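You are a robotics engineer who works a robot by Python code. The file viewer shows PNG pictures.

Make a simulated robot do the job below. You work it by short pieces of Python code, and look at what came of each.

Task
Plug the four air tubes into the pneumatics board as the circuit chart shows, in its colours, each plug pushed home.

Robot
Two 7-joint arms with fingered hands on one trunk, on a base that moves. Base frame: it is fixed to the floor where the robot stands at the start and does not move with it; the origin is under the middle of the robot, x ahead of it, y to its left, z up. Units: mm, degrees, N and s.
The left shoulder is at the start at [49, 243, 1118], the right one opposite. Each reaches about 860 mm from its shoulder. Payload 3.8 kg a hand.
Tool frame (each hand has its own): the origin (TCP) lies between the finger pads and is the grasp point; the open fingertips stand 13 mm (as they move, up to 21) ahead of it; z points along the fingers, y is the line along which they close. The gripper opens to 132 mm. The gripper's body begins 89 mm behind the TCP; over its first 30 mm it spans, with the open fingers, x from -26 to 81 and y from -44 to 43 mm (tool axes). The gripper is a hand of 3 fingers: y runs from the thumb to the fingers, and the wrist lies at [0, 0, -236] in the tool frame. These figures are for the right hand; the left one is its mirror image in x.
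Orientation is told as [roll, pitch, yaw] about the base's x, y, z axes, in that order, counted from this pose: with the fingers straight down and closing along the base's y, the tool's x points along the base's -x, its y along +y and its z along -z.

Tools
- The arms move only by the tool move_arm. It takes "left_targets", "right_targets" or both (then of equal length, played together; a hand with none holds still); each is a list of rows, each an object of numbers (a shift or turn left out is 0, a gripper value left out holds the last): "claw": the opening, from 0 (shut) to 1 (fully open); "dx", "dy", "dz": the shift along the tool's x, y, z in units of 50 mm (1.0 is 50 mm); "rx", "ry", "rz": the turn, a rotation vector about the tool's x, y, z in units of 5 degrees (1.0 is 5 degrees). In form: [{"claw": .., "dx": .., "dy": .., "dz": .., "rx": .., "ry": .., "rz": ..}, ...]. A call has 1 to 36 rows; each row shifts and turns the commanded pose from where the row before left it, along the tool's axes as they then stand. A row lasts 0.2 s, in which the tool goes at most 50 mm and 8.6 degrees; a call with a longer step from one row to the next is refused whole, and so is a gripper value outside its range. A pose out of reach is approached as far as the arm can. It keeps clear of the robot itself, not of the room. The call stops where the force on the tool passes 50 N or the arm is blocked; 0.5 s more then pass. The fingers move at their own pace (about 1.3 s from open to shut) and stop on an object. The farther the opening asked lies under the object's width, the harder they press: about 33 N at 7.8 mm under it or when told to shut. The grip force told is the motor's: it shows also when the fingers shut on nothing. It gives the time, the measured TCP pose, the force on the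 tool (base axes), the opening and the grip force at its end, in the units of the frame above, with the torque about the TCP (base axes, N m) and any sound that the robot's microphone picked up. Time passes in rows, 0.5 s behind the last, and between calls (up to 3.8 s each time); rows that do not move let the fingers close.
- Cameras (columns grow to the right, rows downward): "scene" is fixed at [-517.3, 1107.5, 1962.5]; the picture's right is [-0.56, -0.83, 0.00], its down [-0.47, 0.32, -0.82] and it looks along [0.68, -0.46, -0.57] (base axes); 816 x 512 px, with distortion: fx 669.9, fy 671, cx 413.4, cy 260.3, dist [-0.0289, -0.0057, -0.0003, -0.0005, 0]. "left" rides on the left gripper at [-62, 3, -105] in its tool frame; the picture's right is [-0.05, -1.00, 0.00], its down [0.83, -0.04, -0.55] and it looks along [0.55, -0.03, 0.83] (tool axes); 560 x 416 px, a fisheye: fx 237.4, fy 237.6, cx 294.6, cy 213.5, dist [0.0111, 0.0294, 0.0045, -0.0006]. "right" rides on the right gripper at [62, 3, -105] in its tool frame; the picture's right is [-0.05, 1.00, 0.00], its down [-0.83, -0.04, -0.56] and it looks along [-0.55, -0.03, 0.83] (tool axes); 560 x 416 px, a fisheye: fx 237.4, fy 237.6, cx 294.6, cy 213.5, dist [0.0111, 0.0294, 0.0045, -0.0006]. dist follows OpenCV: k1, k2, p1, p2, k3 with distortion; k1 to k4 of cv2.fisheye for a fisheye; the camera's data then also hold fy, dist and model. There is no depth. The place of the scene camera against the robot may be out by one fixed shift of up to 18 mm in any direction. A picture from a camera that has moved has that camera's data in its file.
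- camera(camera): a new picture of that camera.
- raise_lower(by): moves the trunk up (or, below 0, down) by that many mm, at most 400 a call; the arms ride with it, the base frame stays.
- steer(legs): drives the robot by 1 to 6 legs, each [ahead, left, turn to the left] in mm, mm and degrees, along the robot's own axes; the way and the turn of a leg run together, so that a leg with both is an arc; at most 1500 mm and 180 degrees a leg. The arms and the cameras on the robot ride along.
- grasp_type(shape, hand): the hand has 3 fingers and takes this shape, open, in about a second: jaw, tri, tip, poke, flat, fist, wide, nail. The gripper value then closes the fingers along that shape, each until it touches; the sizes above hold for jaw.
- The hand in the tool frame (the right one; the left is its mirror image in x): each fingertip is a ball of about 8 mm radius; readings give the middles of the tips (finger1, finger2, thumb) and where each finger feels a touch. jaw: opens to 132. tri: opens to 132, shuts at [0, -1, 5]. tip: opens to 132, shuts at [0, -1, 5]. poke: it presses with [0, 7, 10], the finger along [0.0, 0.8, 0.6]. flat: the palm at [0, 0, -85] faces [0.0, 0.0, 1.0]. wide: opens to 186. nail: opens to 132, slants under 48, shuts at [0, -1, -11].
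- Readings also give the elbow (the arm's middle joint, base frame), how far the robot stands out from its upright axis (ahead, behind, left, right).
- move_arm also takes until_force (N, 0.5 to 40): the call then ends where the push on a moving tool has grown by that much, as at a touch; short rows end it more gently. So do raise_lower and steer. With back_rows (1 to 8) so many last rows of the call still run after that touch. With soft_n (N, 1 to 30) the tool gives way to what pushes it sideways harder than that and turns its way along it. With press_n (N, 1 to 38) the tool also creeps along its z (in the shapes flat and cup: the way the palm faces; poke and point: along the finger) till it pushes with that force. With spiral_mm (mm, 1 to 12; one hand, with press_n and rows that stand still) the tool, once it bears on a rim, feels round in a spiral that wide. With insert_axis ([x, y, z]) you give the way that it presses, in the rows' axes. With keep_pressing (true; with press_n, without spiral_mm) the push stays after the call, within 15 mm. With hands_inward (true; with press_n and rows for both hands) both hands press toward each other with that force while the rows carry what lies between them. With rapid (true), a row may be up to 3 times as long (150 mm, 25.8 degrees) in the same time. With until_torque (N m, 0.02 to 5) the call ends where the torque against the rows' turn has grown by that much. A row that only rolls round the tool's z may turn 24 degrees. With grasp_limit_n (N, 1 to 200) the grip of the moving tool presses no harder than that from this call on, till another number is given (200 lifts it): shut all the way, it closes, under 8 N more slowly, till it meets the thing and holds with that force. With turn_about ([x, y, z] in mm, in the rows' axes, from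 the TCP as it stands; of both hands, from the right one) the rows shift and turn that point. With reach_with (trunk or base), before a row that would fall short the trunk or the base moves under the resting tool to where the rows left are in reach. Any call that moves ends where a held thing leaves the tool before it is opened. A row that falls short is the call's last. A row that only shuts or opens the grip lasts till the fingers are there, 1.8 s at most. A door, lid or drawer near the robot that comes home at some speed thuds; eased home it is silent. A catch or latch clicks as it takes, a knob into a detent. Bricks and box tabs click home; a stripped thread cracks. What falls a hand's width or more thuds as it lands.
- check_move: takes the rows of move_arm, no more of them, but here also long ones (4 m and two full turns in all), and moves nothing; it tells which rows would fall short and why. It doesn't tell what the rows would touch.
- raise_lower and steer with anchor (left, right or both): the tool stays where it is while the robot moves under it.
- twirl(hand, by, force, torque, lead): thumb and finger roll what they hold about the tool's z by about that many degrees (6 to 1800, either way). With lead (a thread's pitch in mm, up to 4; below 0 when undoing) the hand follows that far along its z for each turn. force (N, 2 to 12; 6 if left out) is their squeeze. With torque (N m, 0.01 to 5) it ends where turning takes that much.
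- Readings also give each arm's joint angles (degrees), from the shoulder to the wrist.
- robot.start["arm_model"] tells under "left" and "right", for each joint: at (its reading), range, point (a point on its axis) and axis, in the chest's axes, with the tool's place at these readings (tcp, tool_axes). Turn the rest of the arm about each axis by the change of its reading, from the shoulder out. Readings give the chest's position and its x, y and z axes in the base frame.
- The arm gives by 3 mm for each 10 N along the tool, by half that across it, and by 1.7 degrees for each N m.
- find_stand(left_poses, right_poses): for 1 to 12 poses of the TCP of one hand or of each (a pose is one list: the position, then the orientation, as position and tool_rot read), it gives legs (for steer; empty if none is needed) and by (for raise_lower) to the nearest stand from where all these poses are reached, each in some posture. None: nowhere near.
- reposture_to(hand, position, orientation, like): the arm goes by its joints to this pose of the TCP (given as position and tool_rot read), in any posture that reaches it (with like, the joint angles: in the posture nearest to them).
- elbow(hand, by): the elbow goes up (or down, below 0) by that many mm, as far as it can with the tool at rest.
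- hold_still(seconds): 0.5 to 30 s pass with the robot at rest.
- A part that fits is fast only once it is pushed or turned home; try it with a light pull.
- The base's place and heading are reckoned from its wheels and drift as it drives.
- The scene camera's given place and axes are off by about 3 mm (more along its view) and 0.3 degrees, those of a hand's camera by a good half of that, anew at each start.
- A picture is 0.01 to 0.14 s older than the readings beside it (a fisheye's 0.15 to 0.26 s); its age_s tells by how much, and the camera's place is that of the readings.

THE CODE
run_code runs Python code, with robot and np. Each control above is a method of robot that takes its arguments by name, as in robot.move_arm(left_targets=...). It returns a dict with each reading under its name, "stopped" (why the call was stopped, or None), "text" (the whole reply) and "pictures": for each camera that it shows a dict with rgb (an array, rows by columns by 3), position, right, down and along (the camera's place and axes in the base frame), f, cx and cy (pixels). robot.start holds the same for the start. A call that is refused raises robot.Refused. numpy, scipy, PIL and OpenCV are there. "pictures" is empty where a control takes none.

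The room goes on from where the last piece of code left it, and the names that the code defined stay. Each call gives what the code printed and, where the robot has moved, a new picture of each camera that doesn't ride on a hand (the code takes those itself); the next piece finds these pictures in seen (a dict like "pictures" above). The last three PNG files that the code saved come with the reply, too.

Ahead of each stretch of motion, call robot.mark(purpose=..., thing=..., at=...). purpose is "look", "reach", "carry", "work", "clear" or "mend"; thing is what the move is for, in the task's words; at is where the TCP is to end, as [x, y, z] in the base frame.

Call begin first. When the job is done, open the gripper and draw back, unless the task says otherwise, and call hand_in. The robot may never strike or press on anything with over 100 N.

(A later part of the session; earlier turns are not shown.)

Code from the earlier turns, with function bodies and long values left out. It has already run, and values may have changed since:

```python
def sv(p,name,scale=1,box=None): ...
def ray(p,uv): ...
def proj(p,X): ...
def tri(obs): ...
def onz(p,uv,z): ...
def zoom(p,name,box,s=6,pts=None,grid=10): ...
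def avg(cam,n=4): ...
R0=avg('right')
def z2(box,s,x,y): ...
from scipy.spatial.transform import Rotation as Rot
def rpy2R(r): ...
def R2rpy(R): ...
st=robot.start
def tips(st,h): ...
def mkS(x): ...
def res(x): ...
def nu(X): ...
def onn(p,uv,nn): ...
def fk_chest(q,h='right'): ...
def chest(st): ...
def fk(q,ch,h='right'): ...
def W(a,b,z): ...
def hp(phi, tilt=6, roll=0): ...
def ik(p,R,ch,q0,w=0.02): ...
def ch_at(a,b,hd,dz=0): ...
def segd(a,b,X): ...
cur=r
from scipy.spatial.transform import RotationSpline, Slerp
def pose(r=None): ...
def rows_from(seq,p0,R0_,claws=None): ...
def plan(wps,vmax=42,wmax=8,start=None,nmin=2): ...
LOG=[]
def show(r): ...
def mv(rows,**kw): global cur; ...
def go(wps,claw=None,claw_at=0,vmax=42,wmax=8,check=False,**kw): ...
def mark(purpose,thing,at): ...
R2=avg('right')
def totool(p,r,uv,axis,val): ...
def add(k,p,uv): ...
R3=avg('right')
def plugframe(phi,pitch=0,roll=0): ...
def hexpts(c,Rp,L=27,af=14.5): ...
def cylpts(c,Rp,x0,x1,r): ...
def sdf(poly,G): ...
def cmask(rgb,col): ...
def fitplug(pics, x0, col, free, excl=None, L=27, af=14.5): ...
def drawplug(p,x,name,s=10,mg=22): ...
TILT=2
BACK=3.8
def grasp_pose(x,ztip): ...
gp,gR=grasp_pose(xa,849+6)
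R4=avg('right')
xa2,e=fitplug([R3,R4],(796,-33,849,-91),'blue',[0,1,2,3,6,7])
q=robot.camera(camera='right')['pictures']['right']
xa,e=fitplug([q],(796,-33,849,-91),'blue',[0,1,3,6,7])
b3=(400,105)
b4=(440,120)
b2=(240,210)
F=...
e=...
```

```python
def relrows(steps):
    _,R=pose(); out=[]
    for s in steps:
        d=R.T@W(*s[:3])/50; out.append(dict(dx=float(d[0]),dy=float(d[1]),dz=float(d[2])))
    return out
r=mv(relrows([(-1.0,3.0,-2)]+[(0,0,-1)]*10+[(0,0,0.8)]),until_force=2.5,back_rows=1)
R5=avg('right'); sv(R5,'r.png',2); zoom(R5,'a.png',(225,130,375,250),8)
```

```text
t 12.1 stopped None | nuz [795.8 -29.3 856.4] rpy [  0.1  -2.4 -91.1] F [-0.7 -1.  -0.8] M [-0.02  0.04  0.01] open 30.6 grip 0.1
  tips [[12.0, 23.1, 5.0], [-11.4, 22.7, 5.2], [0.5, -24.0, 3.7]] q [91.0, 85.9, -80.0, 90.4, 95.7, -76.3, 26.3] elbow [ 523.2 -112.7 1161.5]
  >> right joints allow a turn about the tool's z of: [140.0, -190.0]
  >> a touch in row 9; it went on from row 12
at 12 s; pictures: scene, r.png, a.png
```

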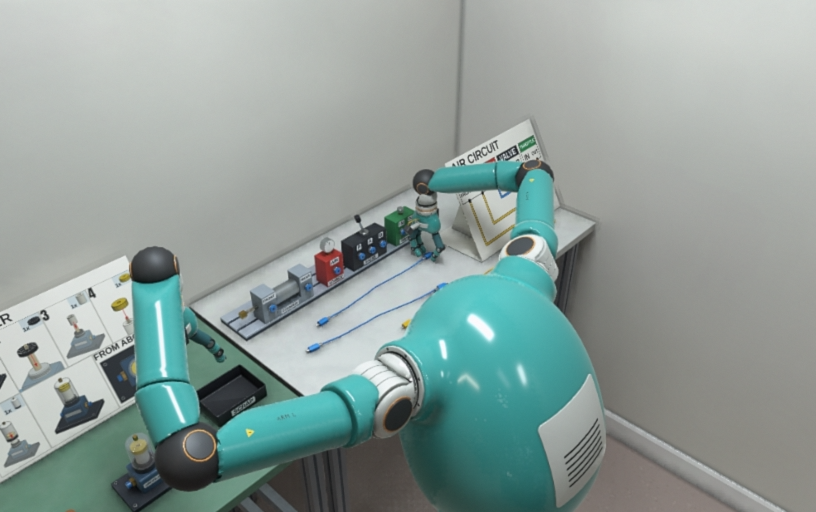

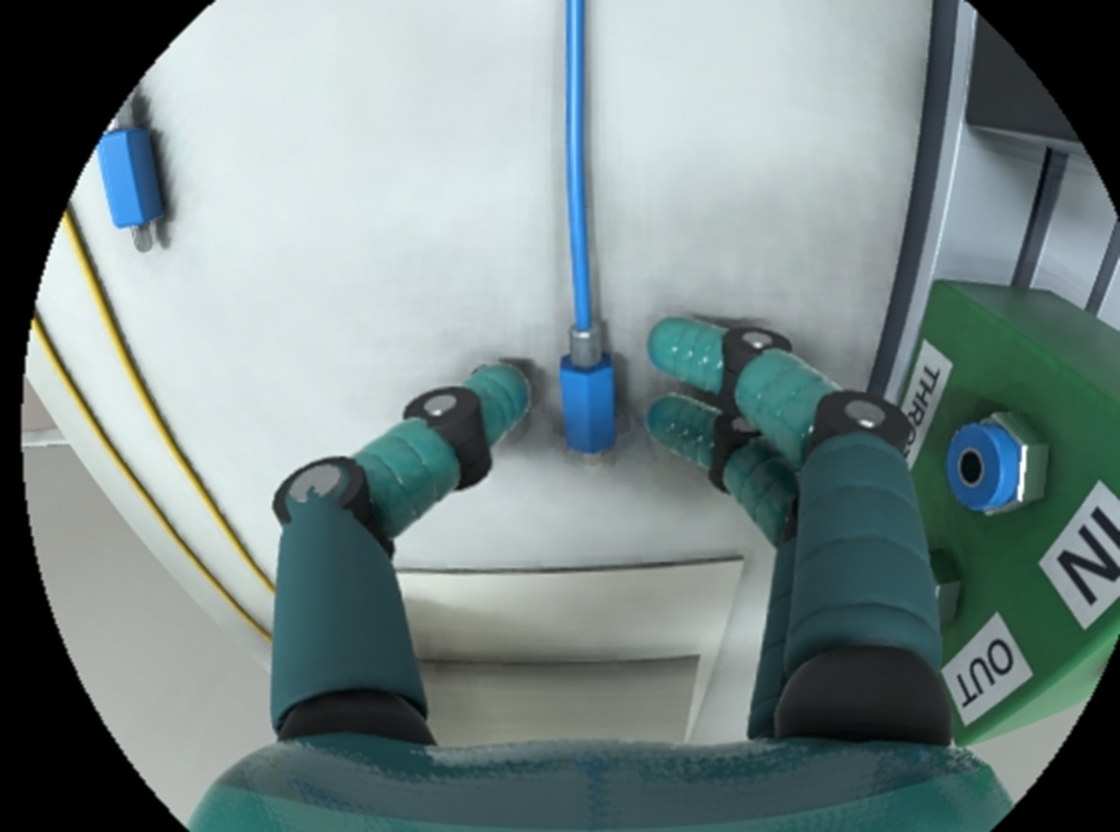

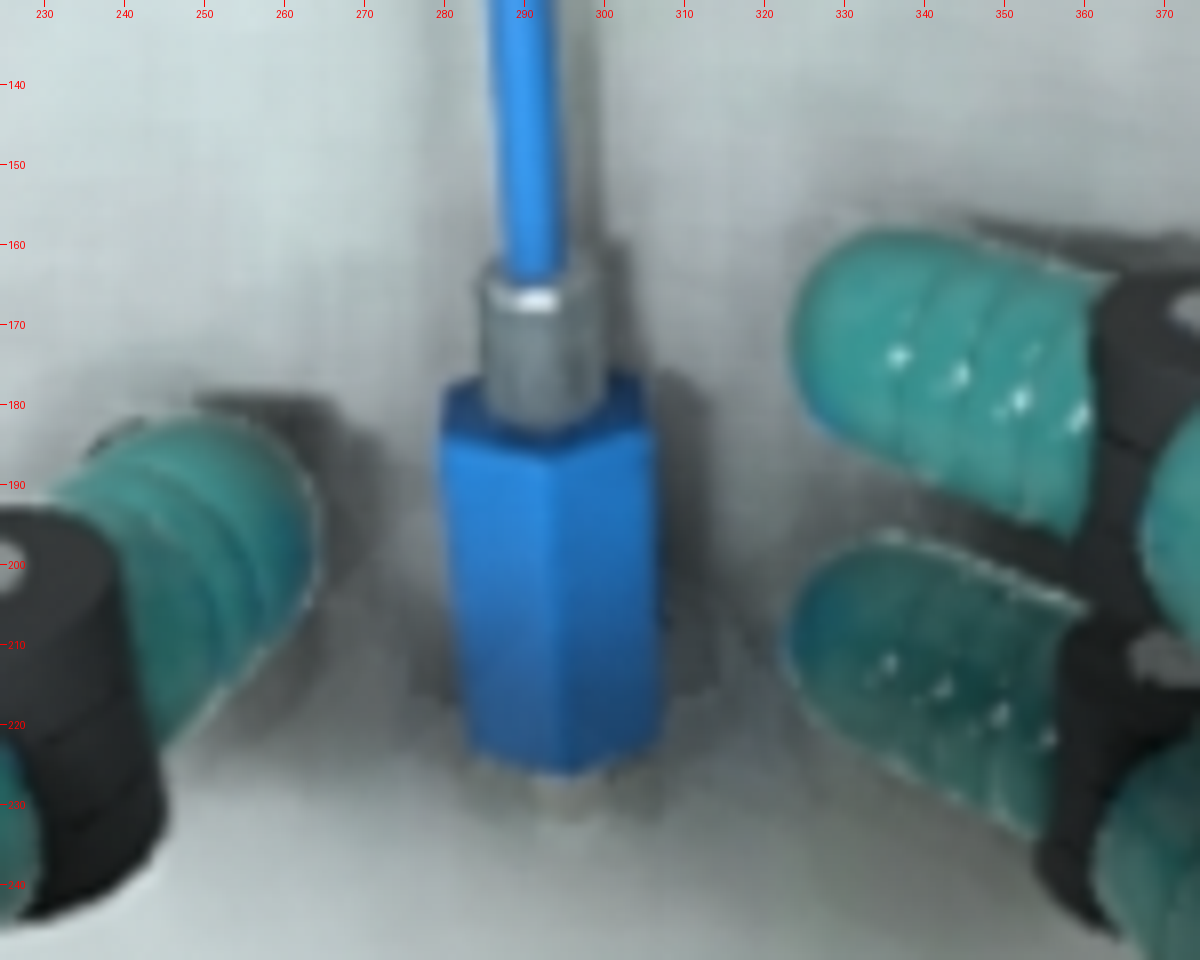

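```python
# fixed camera mount in the tool frame, averaged over the readings so far
recs=[(st,R0),(LOG[0],R2),(LOG[1],R3),(LOG[2],R4),(LOG[3],R5)]
cp=[];cr=[]
for r,p in recs:
    t,R=pose(r); cp.append(R.T@(p['position']-t)); cr.append(R.T@np.array([p['right'],p['down'],p['along']]).T)
CP=np.mean(cp,0); CR=Rot.from_matrix(np.array(cr)).mean().as_matrix(); print(np.round(cp,1),CP,CR.round(4))
def camat(p,t,R):
    q=dict(p); q['position']=t+R@CP; M=R@CR; q['right'],q['down'],q['along']=M.T; return q
def toolcam(p): # as if the tool stood at the origin, upright, facing the board
    return camat(p,np.zeros(3),hp(0,TILT))
T5=toolcam(R5)
tp=np.array(cur['right_fingertips'])@hp(0,TILT).T; print([nu(x) for x in tp]); print(proj(T5,tp))
for z in (-6,-7.5,-9):
    x,e=fitplug([T5],(4,0,z,0),'blue',[0,1,3,6,7]); print(x.round(1),round(e,3))
    # hand-picked: rear face side-mid points, ridge ends
    print('  ridge',nu(onz(T5,z2((225,130),8,550,455),z+8)),nu(onz(T5,z2((225,130),8,565,775),z+8)),'rear sides',nu(onz(T5,z2((225,130),8,441,435),z+4)),nu(onz(T5,z2((225,130),8,654,428),z+4)),nu(onz(T5,z2((225,130),8,445,388),z-4)),nu(onz(T5,z2((225,130),8,645,378),z-4)))
```

```text
[[  60.8    3.1 -106.2]
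 [  61.6    3.9 -105.7]
 [  61.1    5.  -104.5]
 [  61.8    4.2 -104.2]
 [  64.     4.8 -104.5]] [  61.8618455     4.20057508 -105.00267599] [[-5.220e-02 -8.304e-01 -5.547e-01]
 [ 9.986e-01 -4.340e-02 -2.890e-02]
 [-1.000e-04 -5.554e-01  8.316e-01]]
[array([-11.8,  23.1,  -5.4]), array([11.6, 22.7, -4.8]), array([ -0.4, -24. ,  -3.7])]
[[336.7388732  173.19131487]
 [334.3963411  211.39563983]
 [247.92072846 198.16316486]]
[ 4.2  0.6 -6.   0.1  0.   0.  23.3 14.4] 0.06
  ridge [-9.3  0.8  2. ] [15.6  0.4  2. ] rear sides [-8.9 -6.1 -2. ] [-8.6  7.3 -2. ] [ -8.1  -6.3 -10. ] [ -8.1   7.  -10. ]
[ 5.2  0.5 -7.5  0.1  0.   0.  23.6 14.5] 0.06
  ridge [-8.4  0.8  0.5] [16.8  0.4  0.5] rear sides [-8.  -6.2 -3.5] [-7.8  7.3 -3.5] [ -7.3  -6.4 -11.5] [ -7.3   7.1 -11.5]
[ 6.1  0.5 -9.   0.1  0.   0.  24.  14.7] 0.06
  ridge [-7.6  0.7 -1. ] [18.   0.3 -1. ] rear sides [-7.2 -6.4 -5. ] [-7.   7.4 -5. ] [ -6.6  -6.6 -13. ] [ -6.6   7.1 -13. ]
at 12 s; pictures: none, as the robot has not moved
```

```python
r=mv([dict(claw=0.15),dict(claw=0.08),dict(claw=0.0),dict()])
R6=avg('right'); zoom(R6,'a.png',(225,130,375,250),8)
```

```text
t 14.0 stopped None | nuz [796.  -29.  856.8] rpy [  0.1  -2.4 -91.1] F [-0.   0.2  0.2] M [0.   0.   0.01] open 10.5 grip 4.9
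  tips [[12.1, 11.4, 4.8], [-12.4, 11.9, 4.9], [0.9, -12.8, 2.8]] q [91.1, 85.9, -80.0, 90.4, 95.7, -76.4, 26.3] elbow [ 522.9 -112.5 1165.6]
  >> right_mean force: [-0.01, 0.14, 0.26]
  >> right_touch: [[8.6, 6.5, 6.7], [-10.7, 6.0, 8.3], [-0.1, -7.4, 6.9]]
  >> right joints allow a turn about the tool's z of: [140.0, -190.0]
at 14 s; pictures: scene, a.png
```

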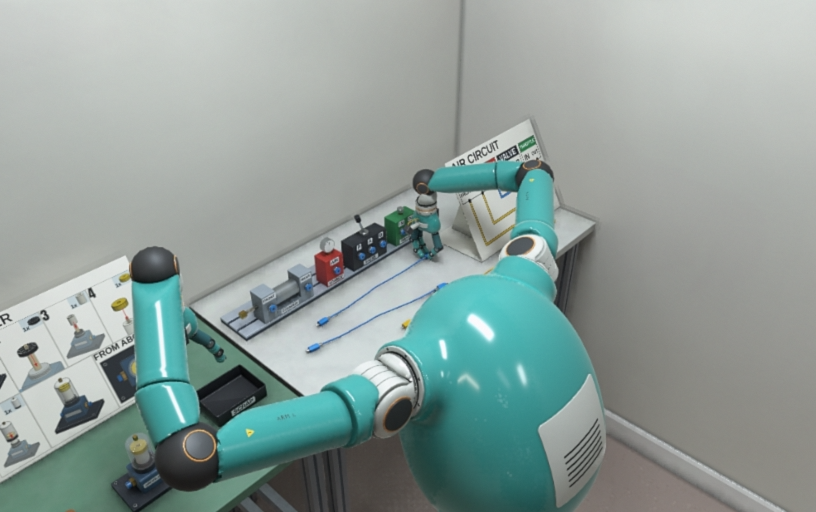

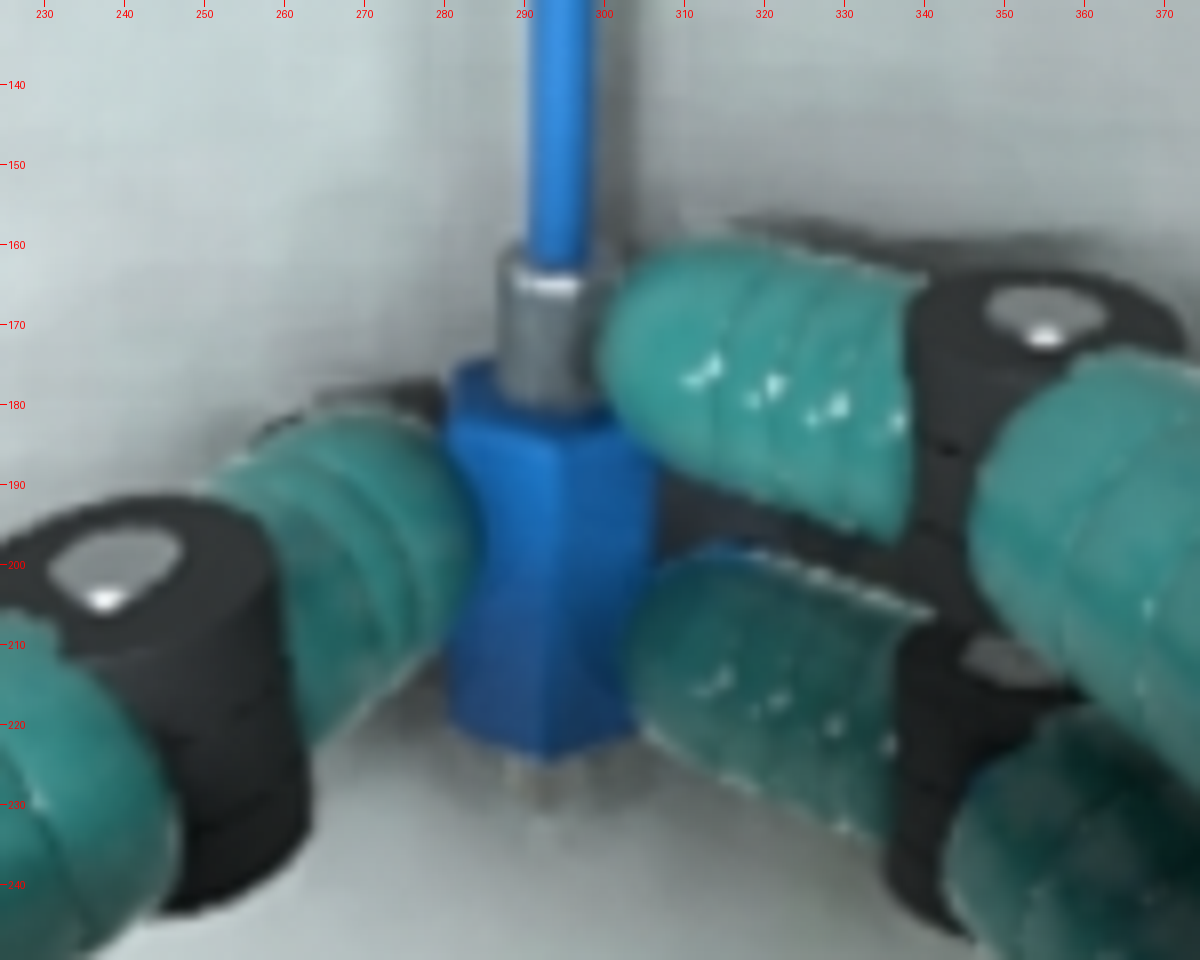

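```python
r=robot.hold_still(seconds=0.5); cur=r; show(r)
R6=avg('right'); zoom(R6,'a.png',(225,130,375,250),8)
for p in (R3,R4,R5,R6):
    for z in (846,850):
        x,e=fitplug([p],(675,53,z,-101),'blue',[0,1,3,6,7]); print(x.round(1),round(e,3))
    print(nu(p['position']))
S6=avg('scene',6); zoom(S6,'b.png',(400,225,460,280),16)
```

```text
t 14.5 stopped None | nuz [796.7 -30.  856.5] rpy [  0.1  -2.4 -91.1] F [0.2 0.9 1.6] M [-0.01 -0.02  0.01] open 9.8 grip 4.8
  tips [[11.8, 10.9, 4.0], [-11.8, 10.8, 5.0], [0.9, -12.8, 2.8]] q [91.1, 85.9, -80.0, 90.4, 95.7, -76.4, 26.3] elbow [ 520.8 -112.4 1162.1]
  >> right_mean force: [0.13, 0.12, 1.06]
  >> right_touch: [[7.9, 7.4, 7.0], [-11.7, 6.4, 8.0], [-0.6, -7.1, 6.9]]
[ 671.3   54.   846.  -100.9    0.     0.    26.4   13.9] 0.057
[ 674.6   53.7  850.  -100.9    0.     0.    25.7   13.6] 0.056
[ 800.    41.4 1002.2]
[ 673.4   55.   846.  -100.2    0.     0.    26.3   14.1] 0.072
[ 677.9   54.4  850.  -100.2    0.     0.    25.5   13.6] 0.072
[804.4  35.9 962.6]
[ 671.2   55.4  846.  -100.4    0.     0.    26.5   14.3] 0.075
[ 675.8   54.8  850.  -100.3    0.     0.    25.5   13.8] 0.075
[801.7  38.9 958.1]
[ 673.3   56.   846.  -100.3    0.     0.    26.4   14.2] 0.075
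[ 677.9   55.4  850.  -100.3    0.     0.    25.5   13.7] 0.074
[801.9  39.2 958.6]
at 15 s; pictures: scene, a.png, b.png
```

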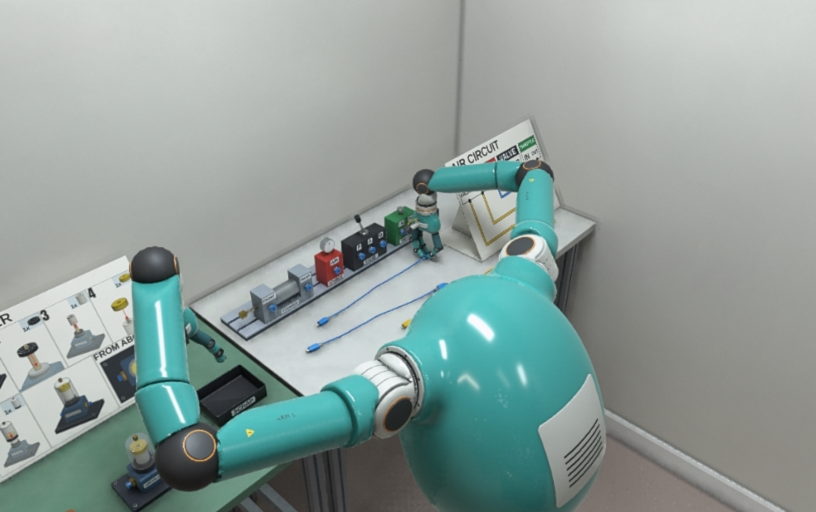

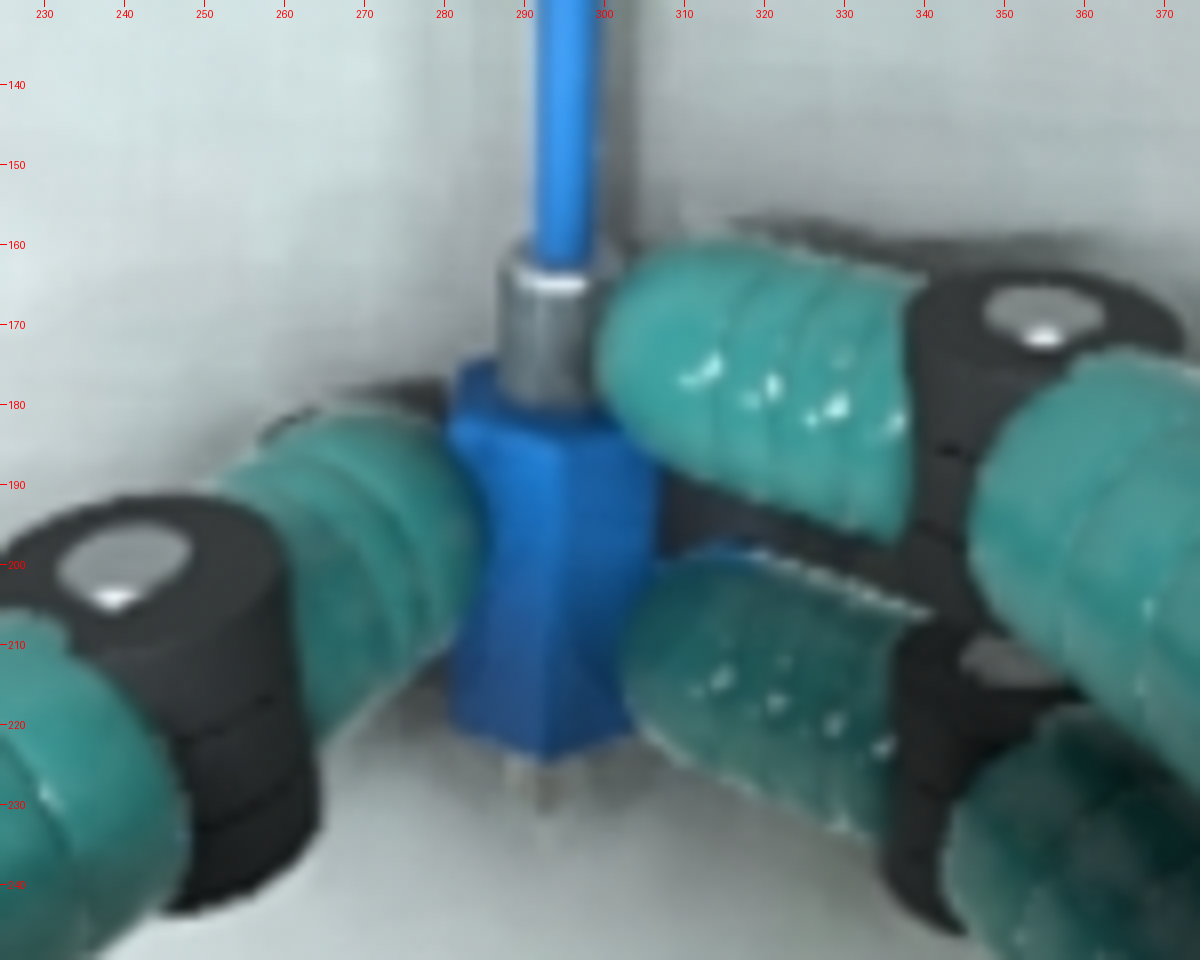

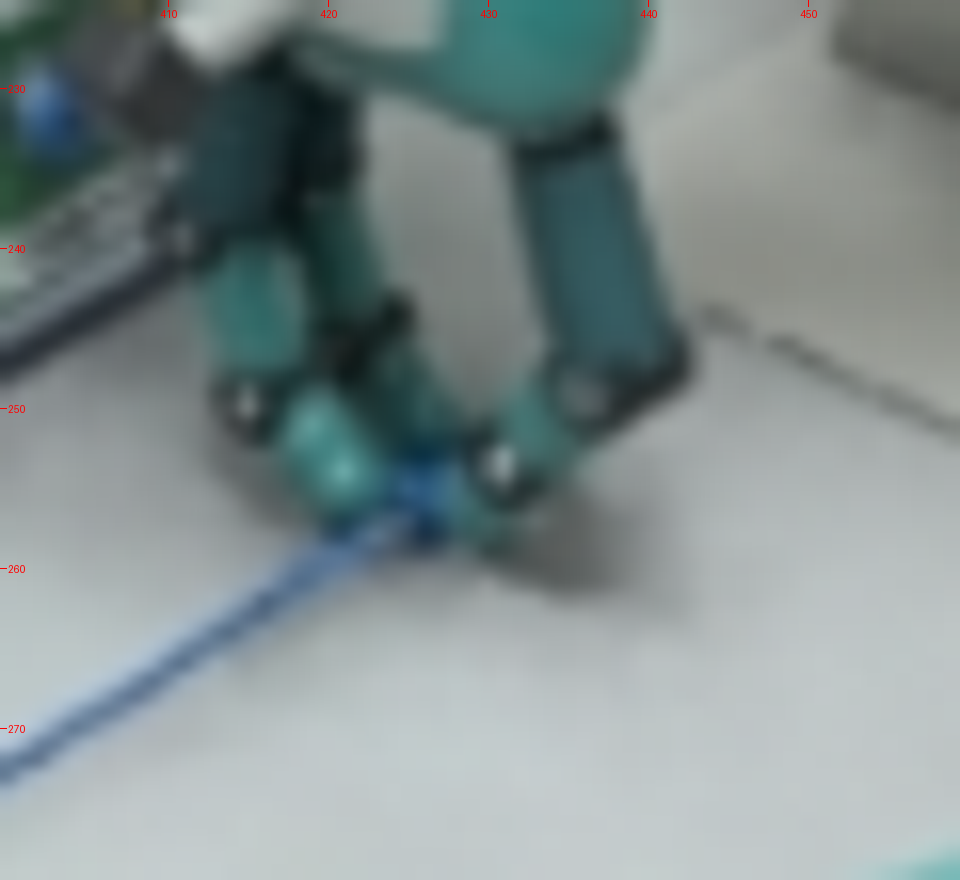

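```python
mark('mend','blue air tube, right plug',W(796,-30,853))
p,R=pose()
R2_=Rot.from_rotvec(plugframe(-91)[:,0]*np.radians(4)).as_matrix()@R
rows=rows_from([(p,R),(p+W(0,0,-0.5),Slerp([0,1],Rot.from_matrix([R,R2_]))(0.5).as_matrix()),(p+W(-0.3,0,-1.5),R2_)],p,R,[0.17,None,None])
r=mv(rows)
r=mv([{}]*5,press_n=2.5)
R7=avg('right'); zoom(R7,'a.png',(225,130,375,250),8)
```

```text
t 16.4 stopped None | nuz [797.2 -28.  856.3] rpy [  4.2  -2.3 -91.3] F [ 0.  -1.2  3.6] M [-0.01  0.05 -0.04] open 22.5 grip 0.1
  tips [[12.0, 19.2, 4.8], [-12.3, 19.1, 4.7], [0.4, -20.5, 3.7]] q [89.8, 88.5, -79.5, 94.8, 93.3, -71.8, 28.8] elbow [ 507.6 -119.7 1166.5]
  >> right_touch: [-, -, [5.2, -21.8, 14.0]]
  >> right joints allow a turn about the tool's z of: [140.0, -200.0]
t 17.8 stopped None | nuz [797.3 -28.1 856.3] rpy [  4.1  -2.3 -91.2] F [1.2 0.2 3.7] M [ 0.03  0.03 -0.02] open 22.5 grip 0.0
  tips [[11.5, 19.9, 6.4], [-12.3, 19.1, 4.7], [0.4, -20.5, 3.7]] q [89.9, 88.5, -79.5, 94.8, 93.3, -71.9, 28.7] elbow [ 507.6 -119.7 1166.5]
  >> right_mean force: [0.7, -0.04, 2.6]
  >> right_touch: [-, -, [5.1, -21.3, 13.8]]
  >> right joints allow a turn about the tool's z of: [140.0, -200.0]
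at 18 s; pictures: scene, a.png
```

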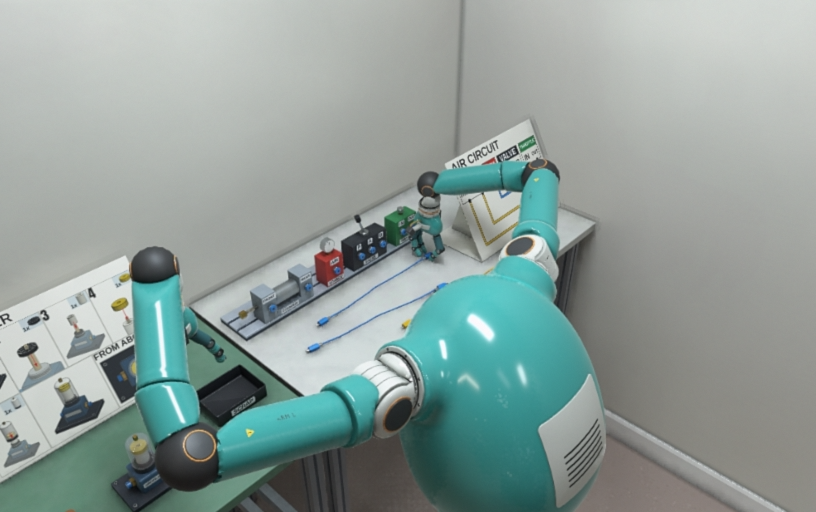

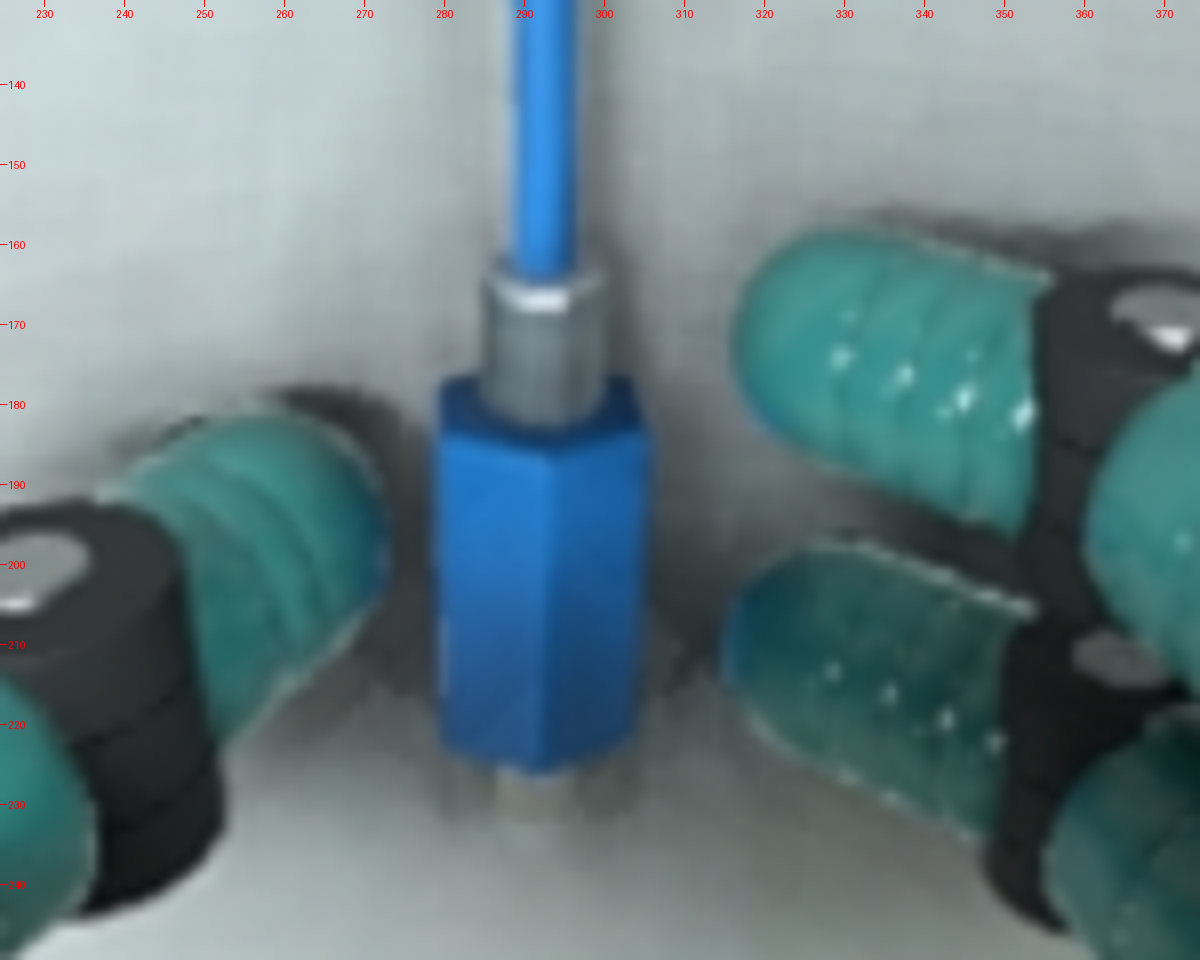

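```python
p,R=pose()
Rn=hp(-91.2,0,1.7)
rows=rows_from([(p,Slerp([0,1],Rot.from_matrix([R,Rn]))(0.5).as_matrix()),(p+W(0,-0.3,-0.3),Rn)],p,R,[0.135,None])+[{}]*4
r=mv(rows,press_n=4)
r=mv([dict(claw=0.0),{},{}],press_n=4)
R8=avg('right'); zoom(R8,'a.png',(225,130,375,250),8)
```

```text
t 19.4 stopped None | nuz [797.6 -27.1 855.2] rpy [  1.9   0.1 -91.2] F [2.1 0.1 5. ] M [0.02 0.06 0.01] open 18.9 grip 0.0
  tips [[12.1, 16.9, 5.1], [-12.0, 16.9, 4.6], [0.1, -18.1, 4.4]] q [89.5, 87.4, -79.1, 91.3, 97.1, -73.2, 25.3] elbow [ 515.8 -116.6 1162.9]
  >> right_mean force: [1.38, 0.04, 4.02]
  >> right_touch: [-, -, [-0.8, -19.7, 13.6]]
  >> right joints allow a turn about the tool's z of: [140.0, -190.0]
t 20.7 stopped None | nuz [796.4 -28.7 854.6] rpy [  1.8   0.  -91.2] F [-0.9  1.1  3. ] M [ 0.02  0.05 -0.04] open 9.9 grip 4.8
  tips [[12.0, 10.9, 4.6], [-12.0, 13.2, 4.9], [-0.4, -13.4, 3.8]] q [89.5, 87.5, -79.1, 91.3, 97.1, -73.2, 25.2] elbow [ 515.8 -116.6 1162.9]
  >> right_mean force: [-0.74, 0.39, 2.65]
  >> right_touch: [[12.0, 5.1, 6.7], [-10.5, 7.0, 8.6], [0.1, -9.2, 7.8]]
  >> right joints allow a turn about the tool's z of: [140.0, -190.0]
at 21 s; pictures: scene, a.png
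```

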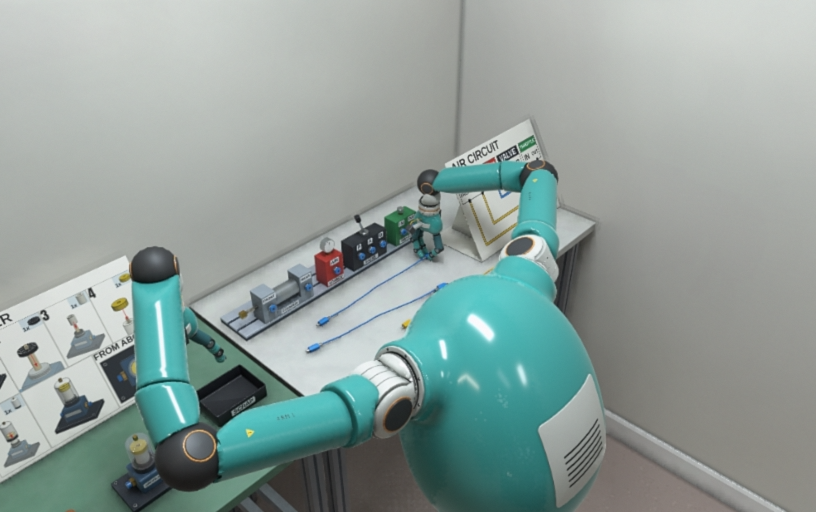

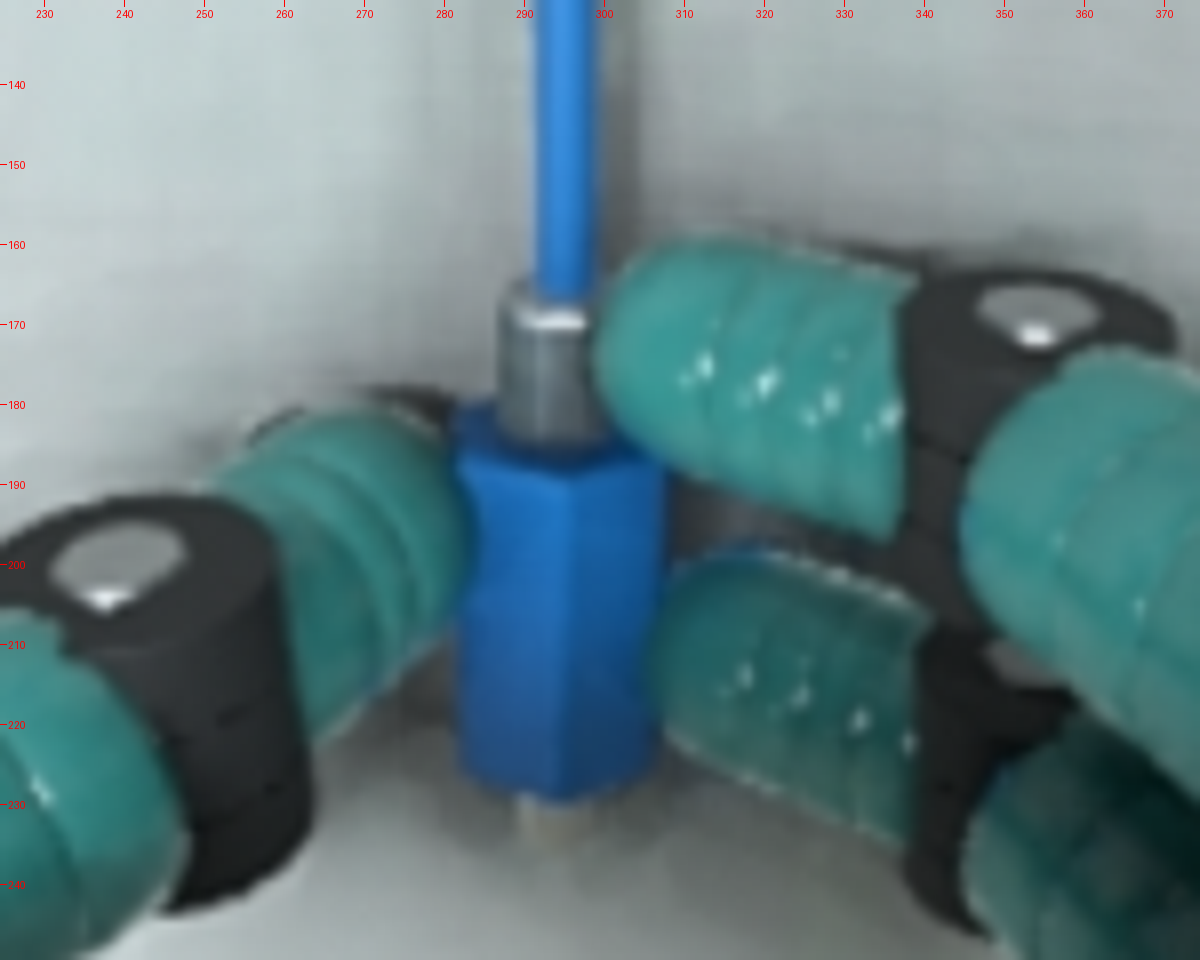

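```python
mark('carry','blue air tube, right plug',W(824,-18,909))
r=mv(relrows([(0,0,5),(0,0,8),(0,0,8),(0,0,4)]))
R9=avg('right'); zoom(R9,'a.png',(225,130,375,250),8); sv(R9,'r.png',2)
```

```text
t 21.8 stopped stopped in row 4 (right hand): the held thing left the tool; the commanded pose is now the measured one | nuz [797.3 -28.7 870.8] rpy [  1.9   0.  -91.2] F [ 0.   0.  -0.6] M [-0.01  0.01  0.01] open 0.0 grip 21.2
  tips [[11.5, 5.3, 5.4], [-12.4, 5.7, 4.8], [0.2, -7.0, 3.9]] q [90.5, 88.2, -77.9, 91.7, 97.6, -75.4, 25.2] elbow [ 512.6 -120.7 1169.6]
  >> right joints allow a turn about the tool's z of: [140.0, -190.0]
  >> stopped in row 4 (right hand): the held thing left the tool; the commanded pose is now the measured one
at 22 s; pictures: scene, a.png, r.png
```

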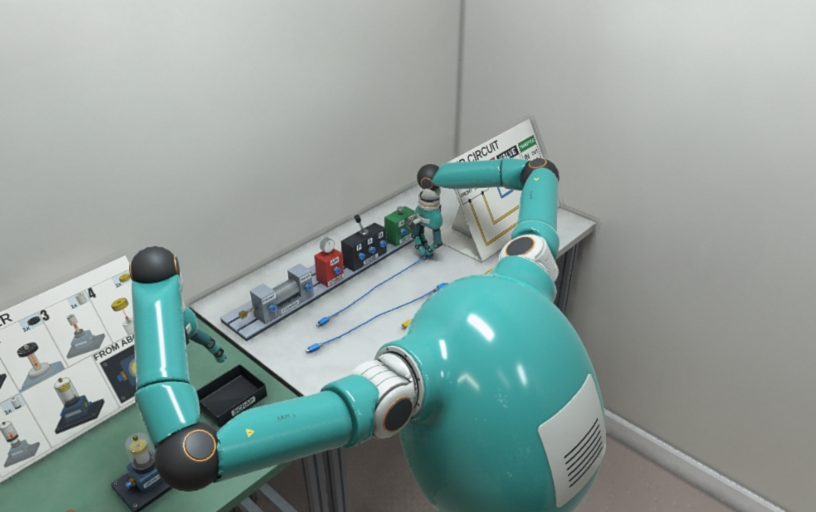

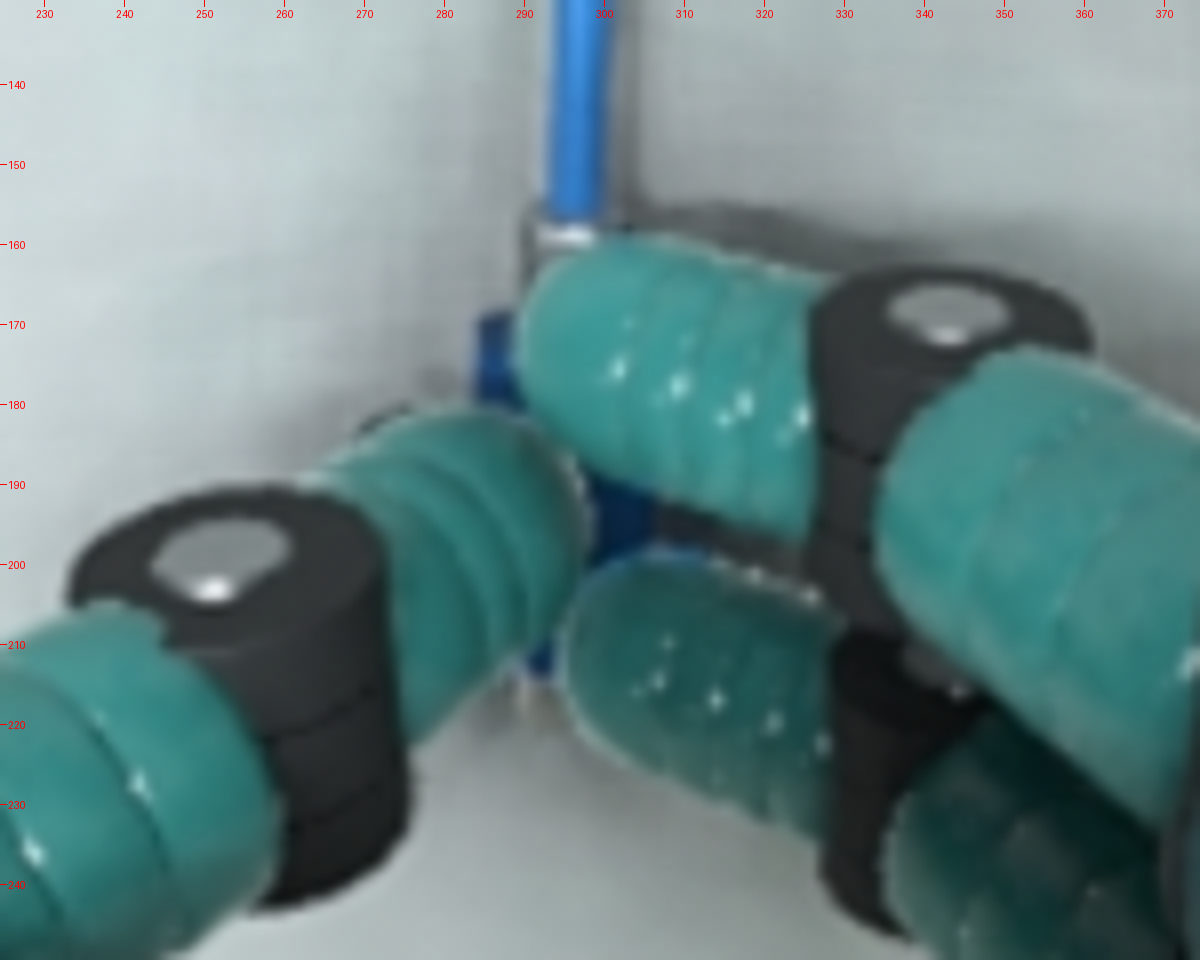

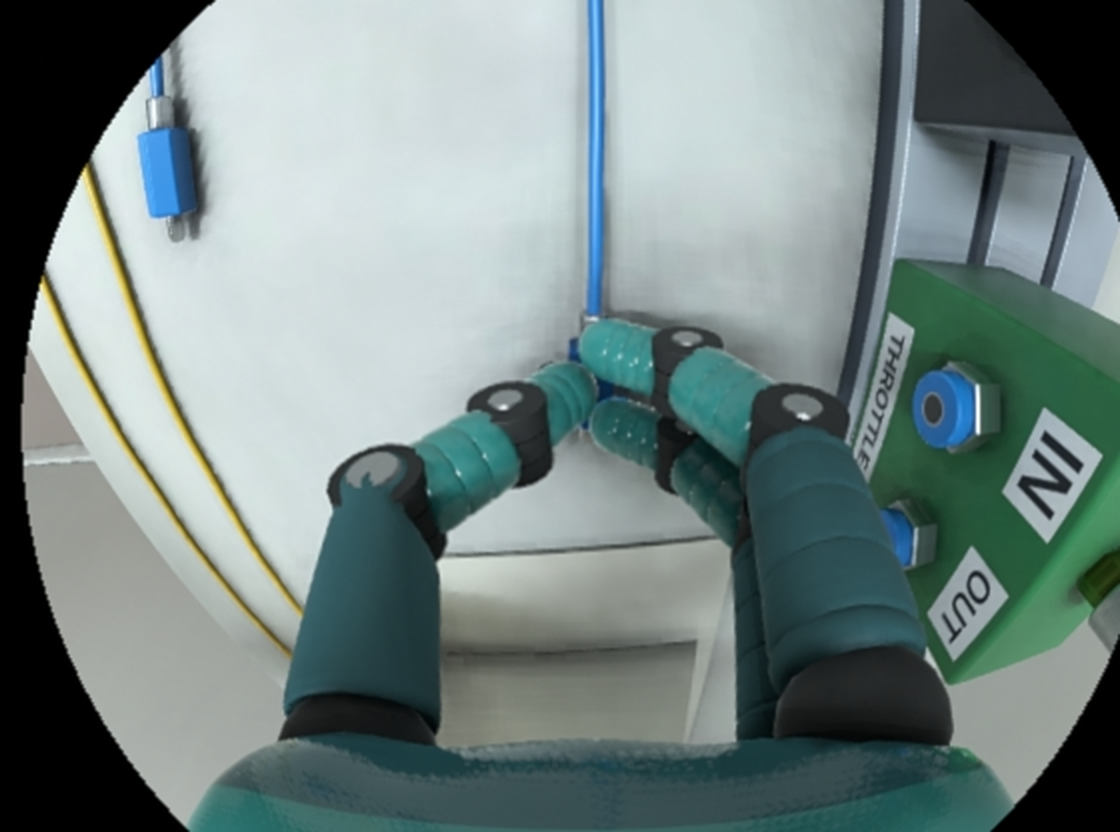

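```python
mark('mend','blue air tube, right plug',W(775,-30,885))
go([(W(775,-30,885),hp(-91,0,0))],None,vmax=15)
r=robot.grasp_type(shape='nail',hand='right'); cur=r; show(r)
Ra=avg('right'); sv(Ra,'a.png',2)
xa,e=fitplug([Ra],(797,-33,847.5,-93),'blue',[0,1,3,6,7]); print(xa.round(2),e)
go([(W(xa[0],xa[1]+2,868),hp(xa[3],0,0))],0.2,vmax=10)
Rb=avg('right'); sv(Rb,'b.png',2)
```

```text
t 22.9 stopped None | nuz [773.5 -28.2 885.7] rpy [  0.   -0.1 -91.2] F [-0.5 -0.5 -0.8] M [-0.03  0.05  0.03] open 0.0 grip 33.0
  tips [[11.9, -2.5, 2.4], [-11.4, -0.7, 2.1], [-0.1, 2.1, -0.4]] q [90.9, 91.6, -77.0, 95.7, 99.1, -78.1, 25.9] elbow [ 498.3 -126.8 1179.2]
  >> right joints allow a turn about the tool's z of: [140.0, -190.0]
t 23.8 stopped None | nuz [773.8 -28.  885.7] rpy [  0.2   0.1 -91.1] F [-0.2 -0.9  0.3] M [-0.01 -0.02  0.03] open 132.1 grip 0.1
  tips [[12.4, 68.1, 8.4], [-11.6, 68.9, 6.9], [0.0, -71.4, 6.0]] q [90.9, 91.5, -77.0, 95.6, 99.2, -78.1, 25.8] elbow [ 498.3 -126.8 1179.2]
[797.29 -34.37 847.5  -96.7    0.     0.    24.78  13.83] 0.03830703668072077
t 25.3 stopped None | nuz [797.6 -32.7 867.2] rpy [ -0.2   0.1 -96.9] F [-1.   0.   0.5] M [-0.01 -0.03  0.01] open 48.1 grip 0.1
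  tips [[12.5, 25.0, -10.3], [-11.7, 25.4, -10.0], [0.3, -38.5, -3.6]] q [90.0, 86.8, -77.3, 88.5, 98.5, -77.4, 28.8] elbow [ 516.4 -115.7 1164.5]
  >> right joints allow a turn about the tool's z of: [140.0, -200.0]
at 26 s; pictures: scene, a.png, b.png
```

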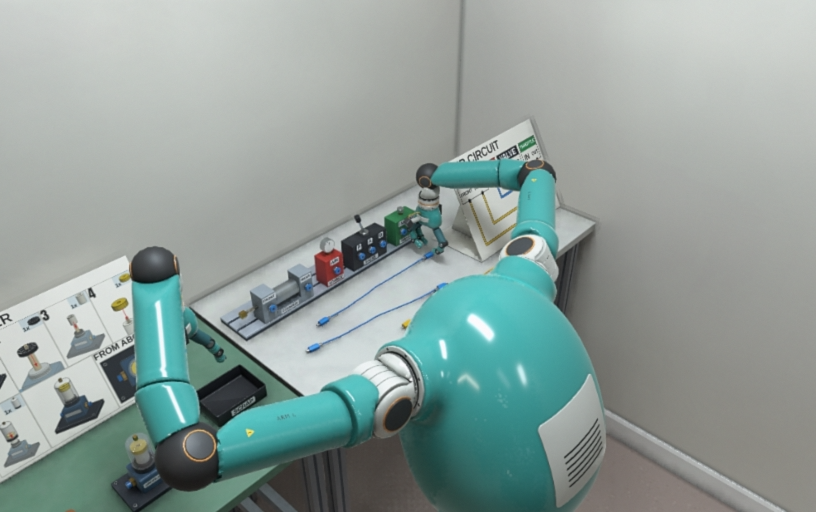

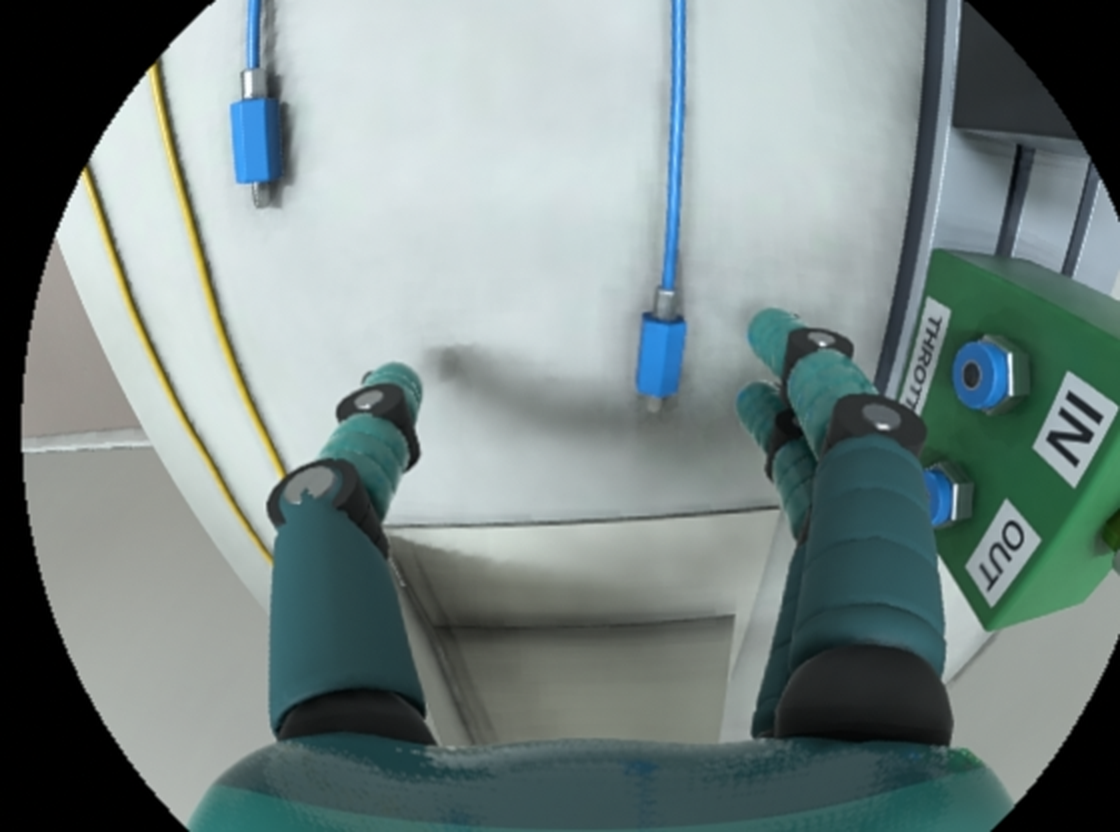

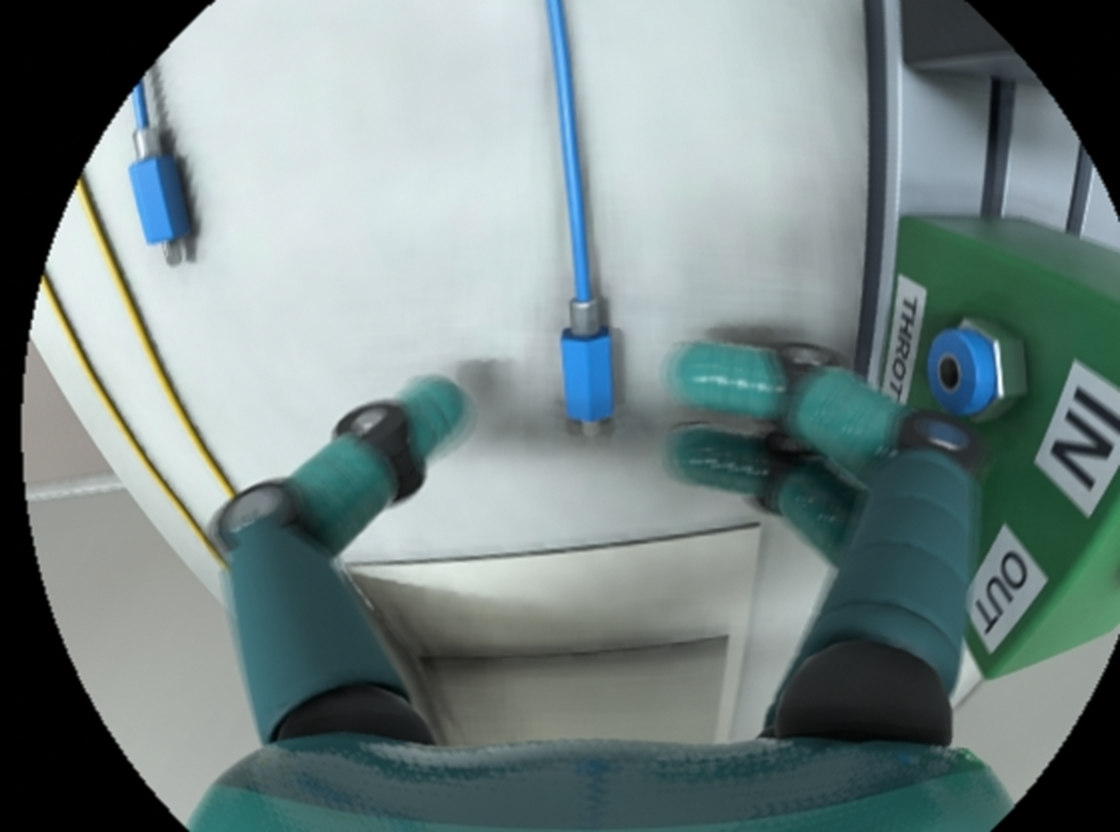

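```python
r=robot.hold_still(seconds=0.5); cur=r; show(r)
Rb=avg('right'); sv(Rb,'b.png',2)
Sb=avg('scene',6); zoom(Sb,'a.png',(400,215,460,275),16)
```

```text
t 26.2 stopped None | nuz [797.7 -32.5 867.2] rpy [ -0.3   0.2 -96.8] F [1.  0.2 0.2] M [-0.02 -0.    0.01] open 26.8 grip 0.0
  tips [[12.3, 19.9, -12.1], [-11.5, 19.9, -12.0], [-0.4, -22.3, -12.7]] q [90.0, 86.8, -77.3, 88.5, 98.5, -77.5, 28.8] elbow [ 516.4 -115.7 1164.5]
  >> right_mean force: [0.29, 0.54, -0.06]
at 26 s; pictures: scene, b.png, a.png
```

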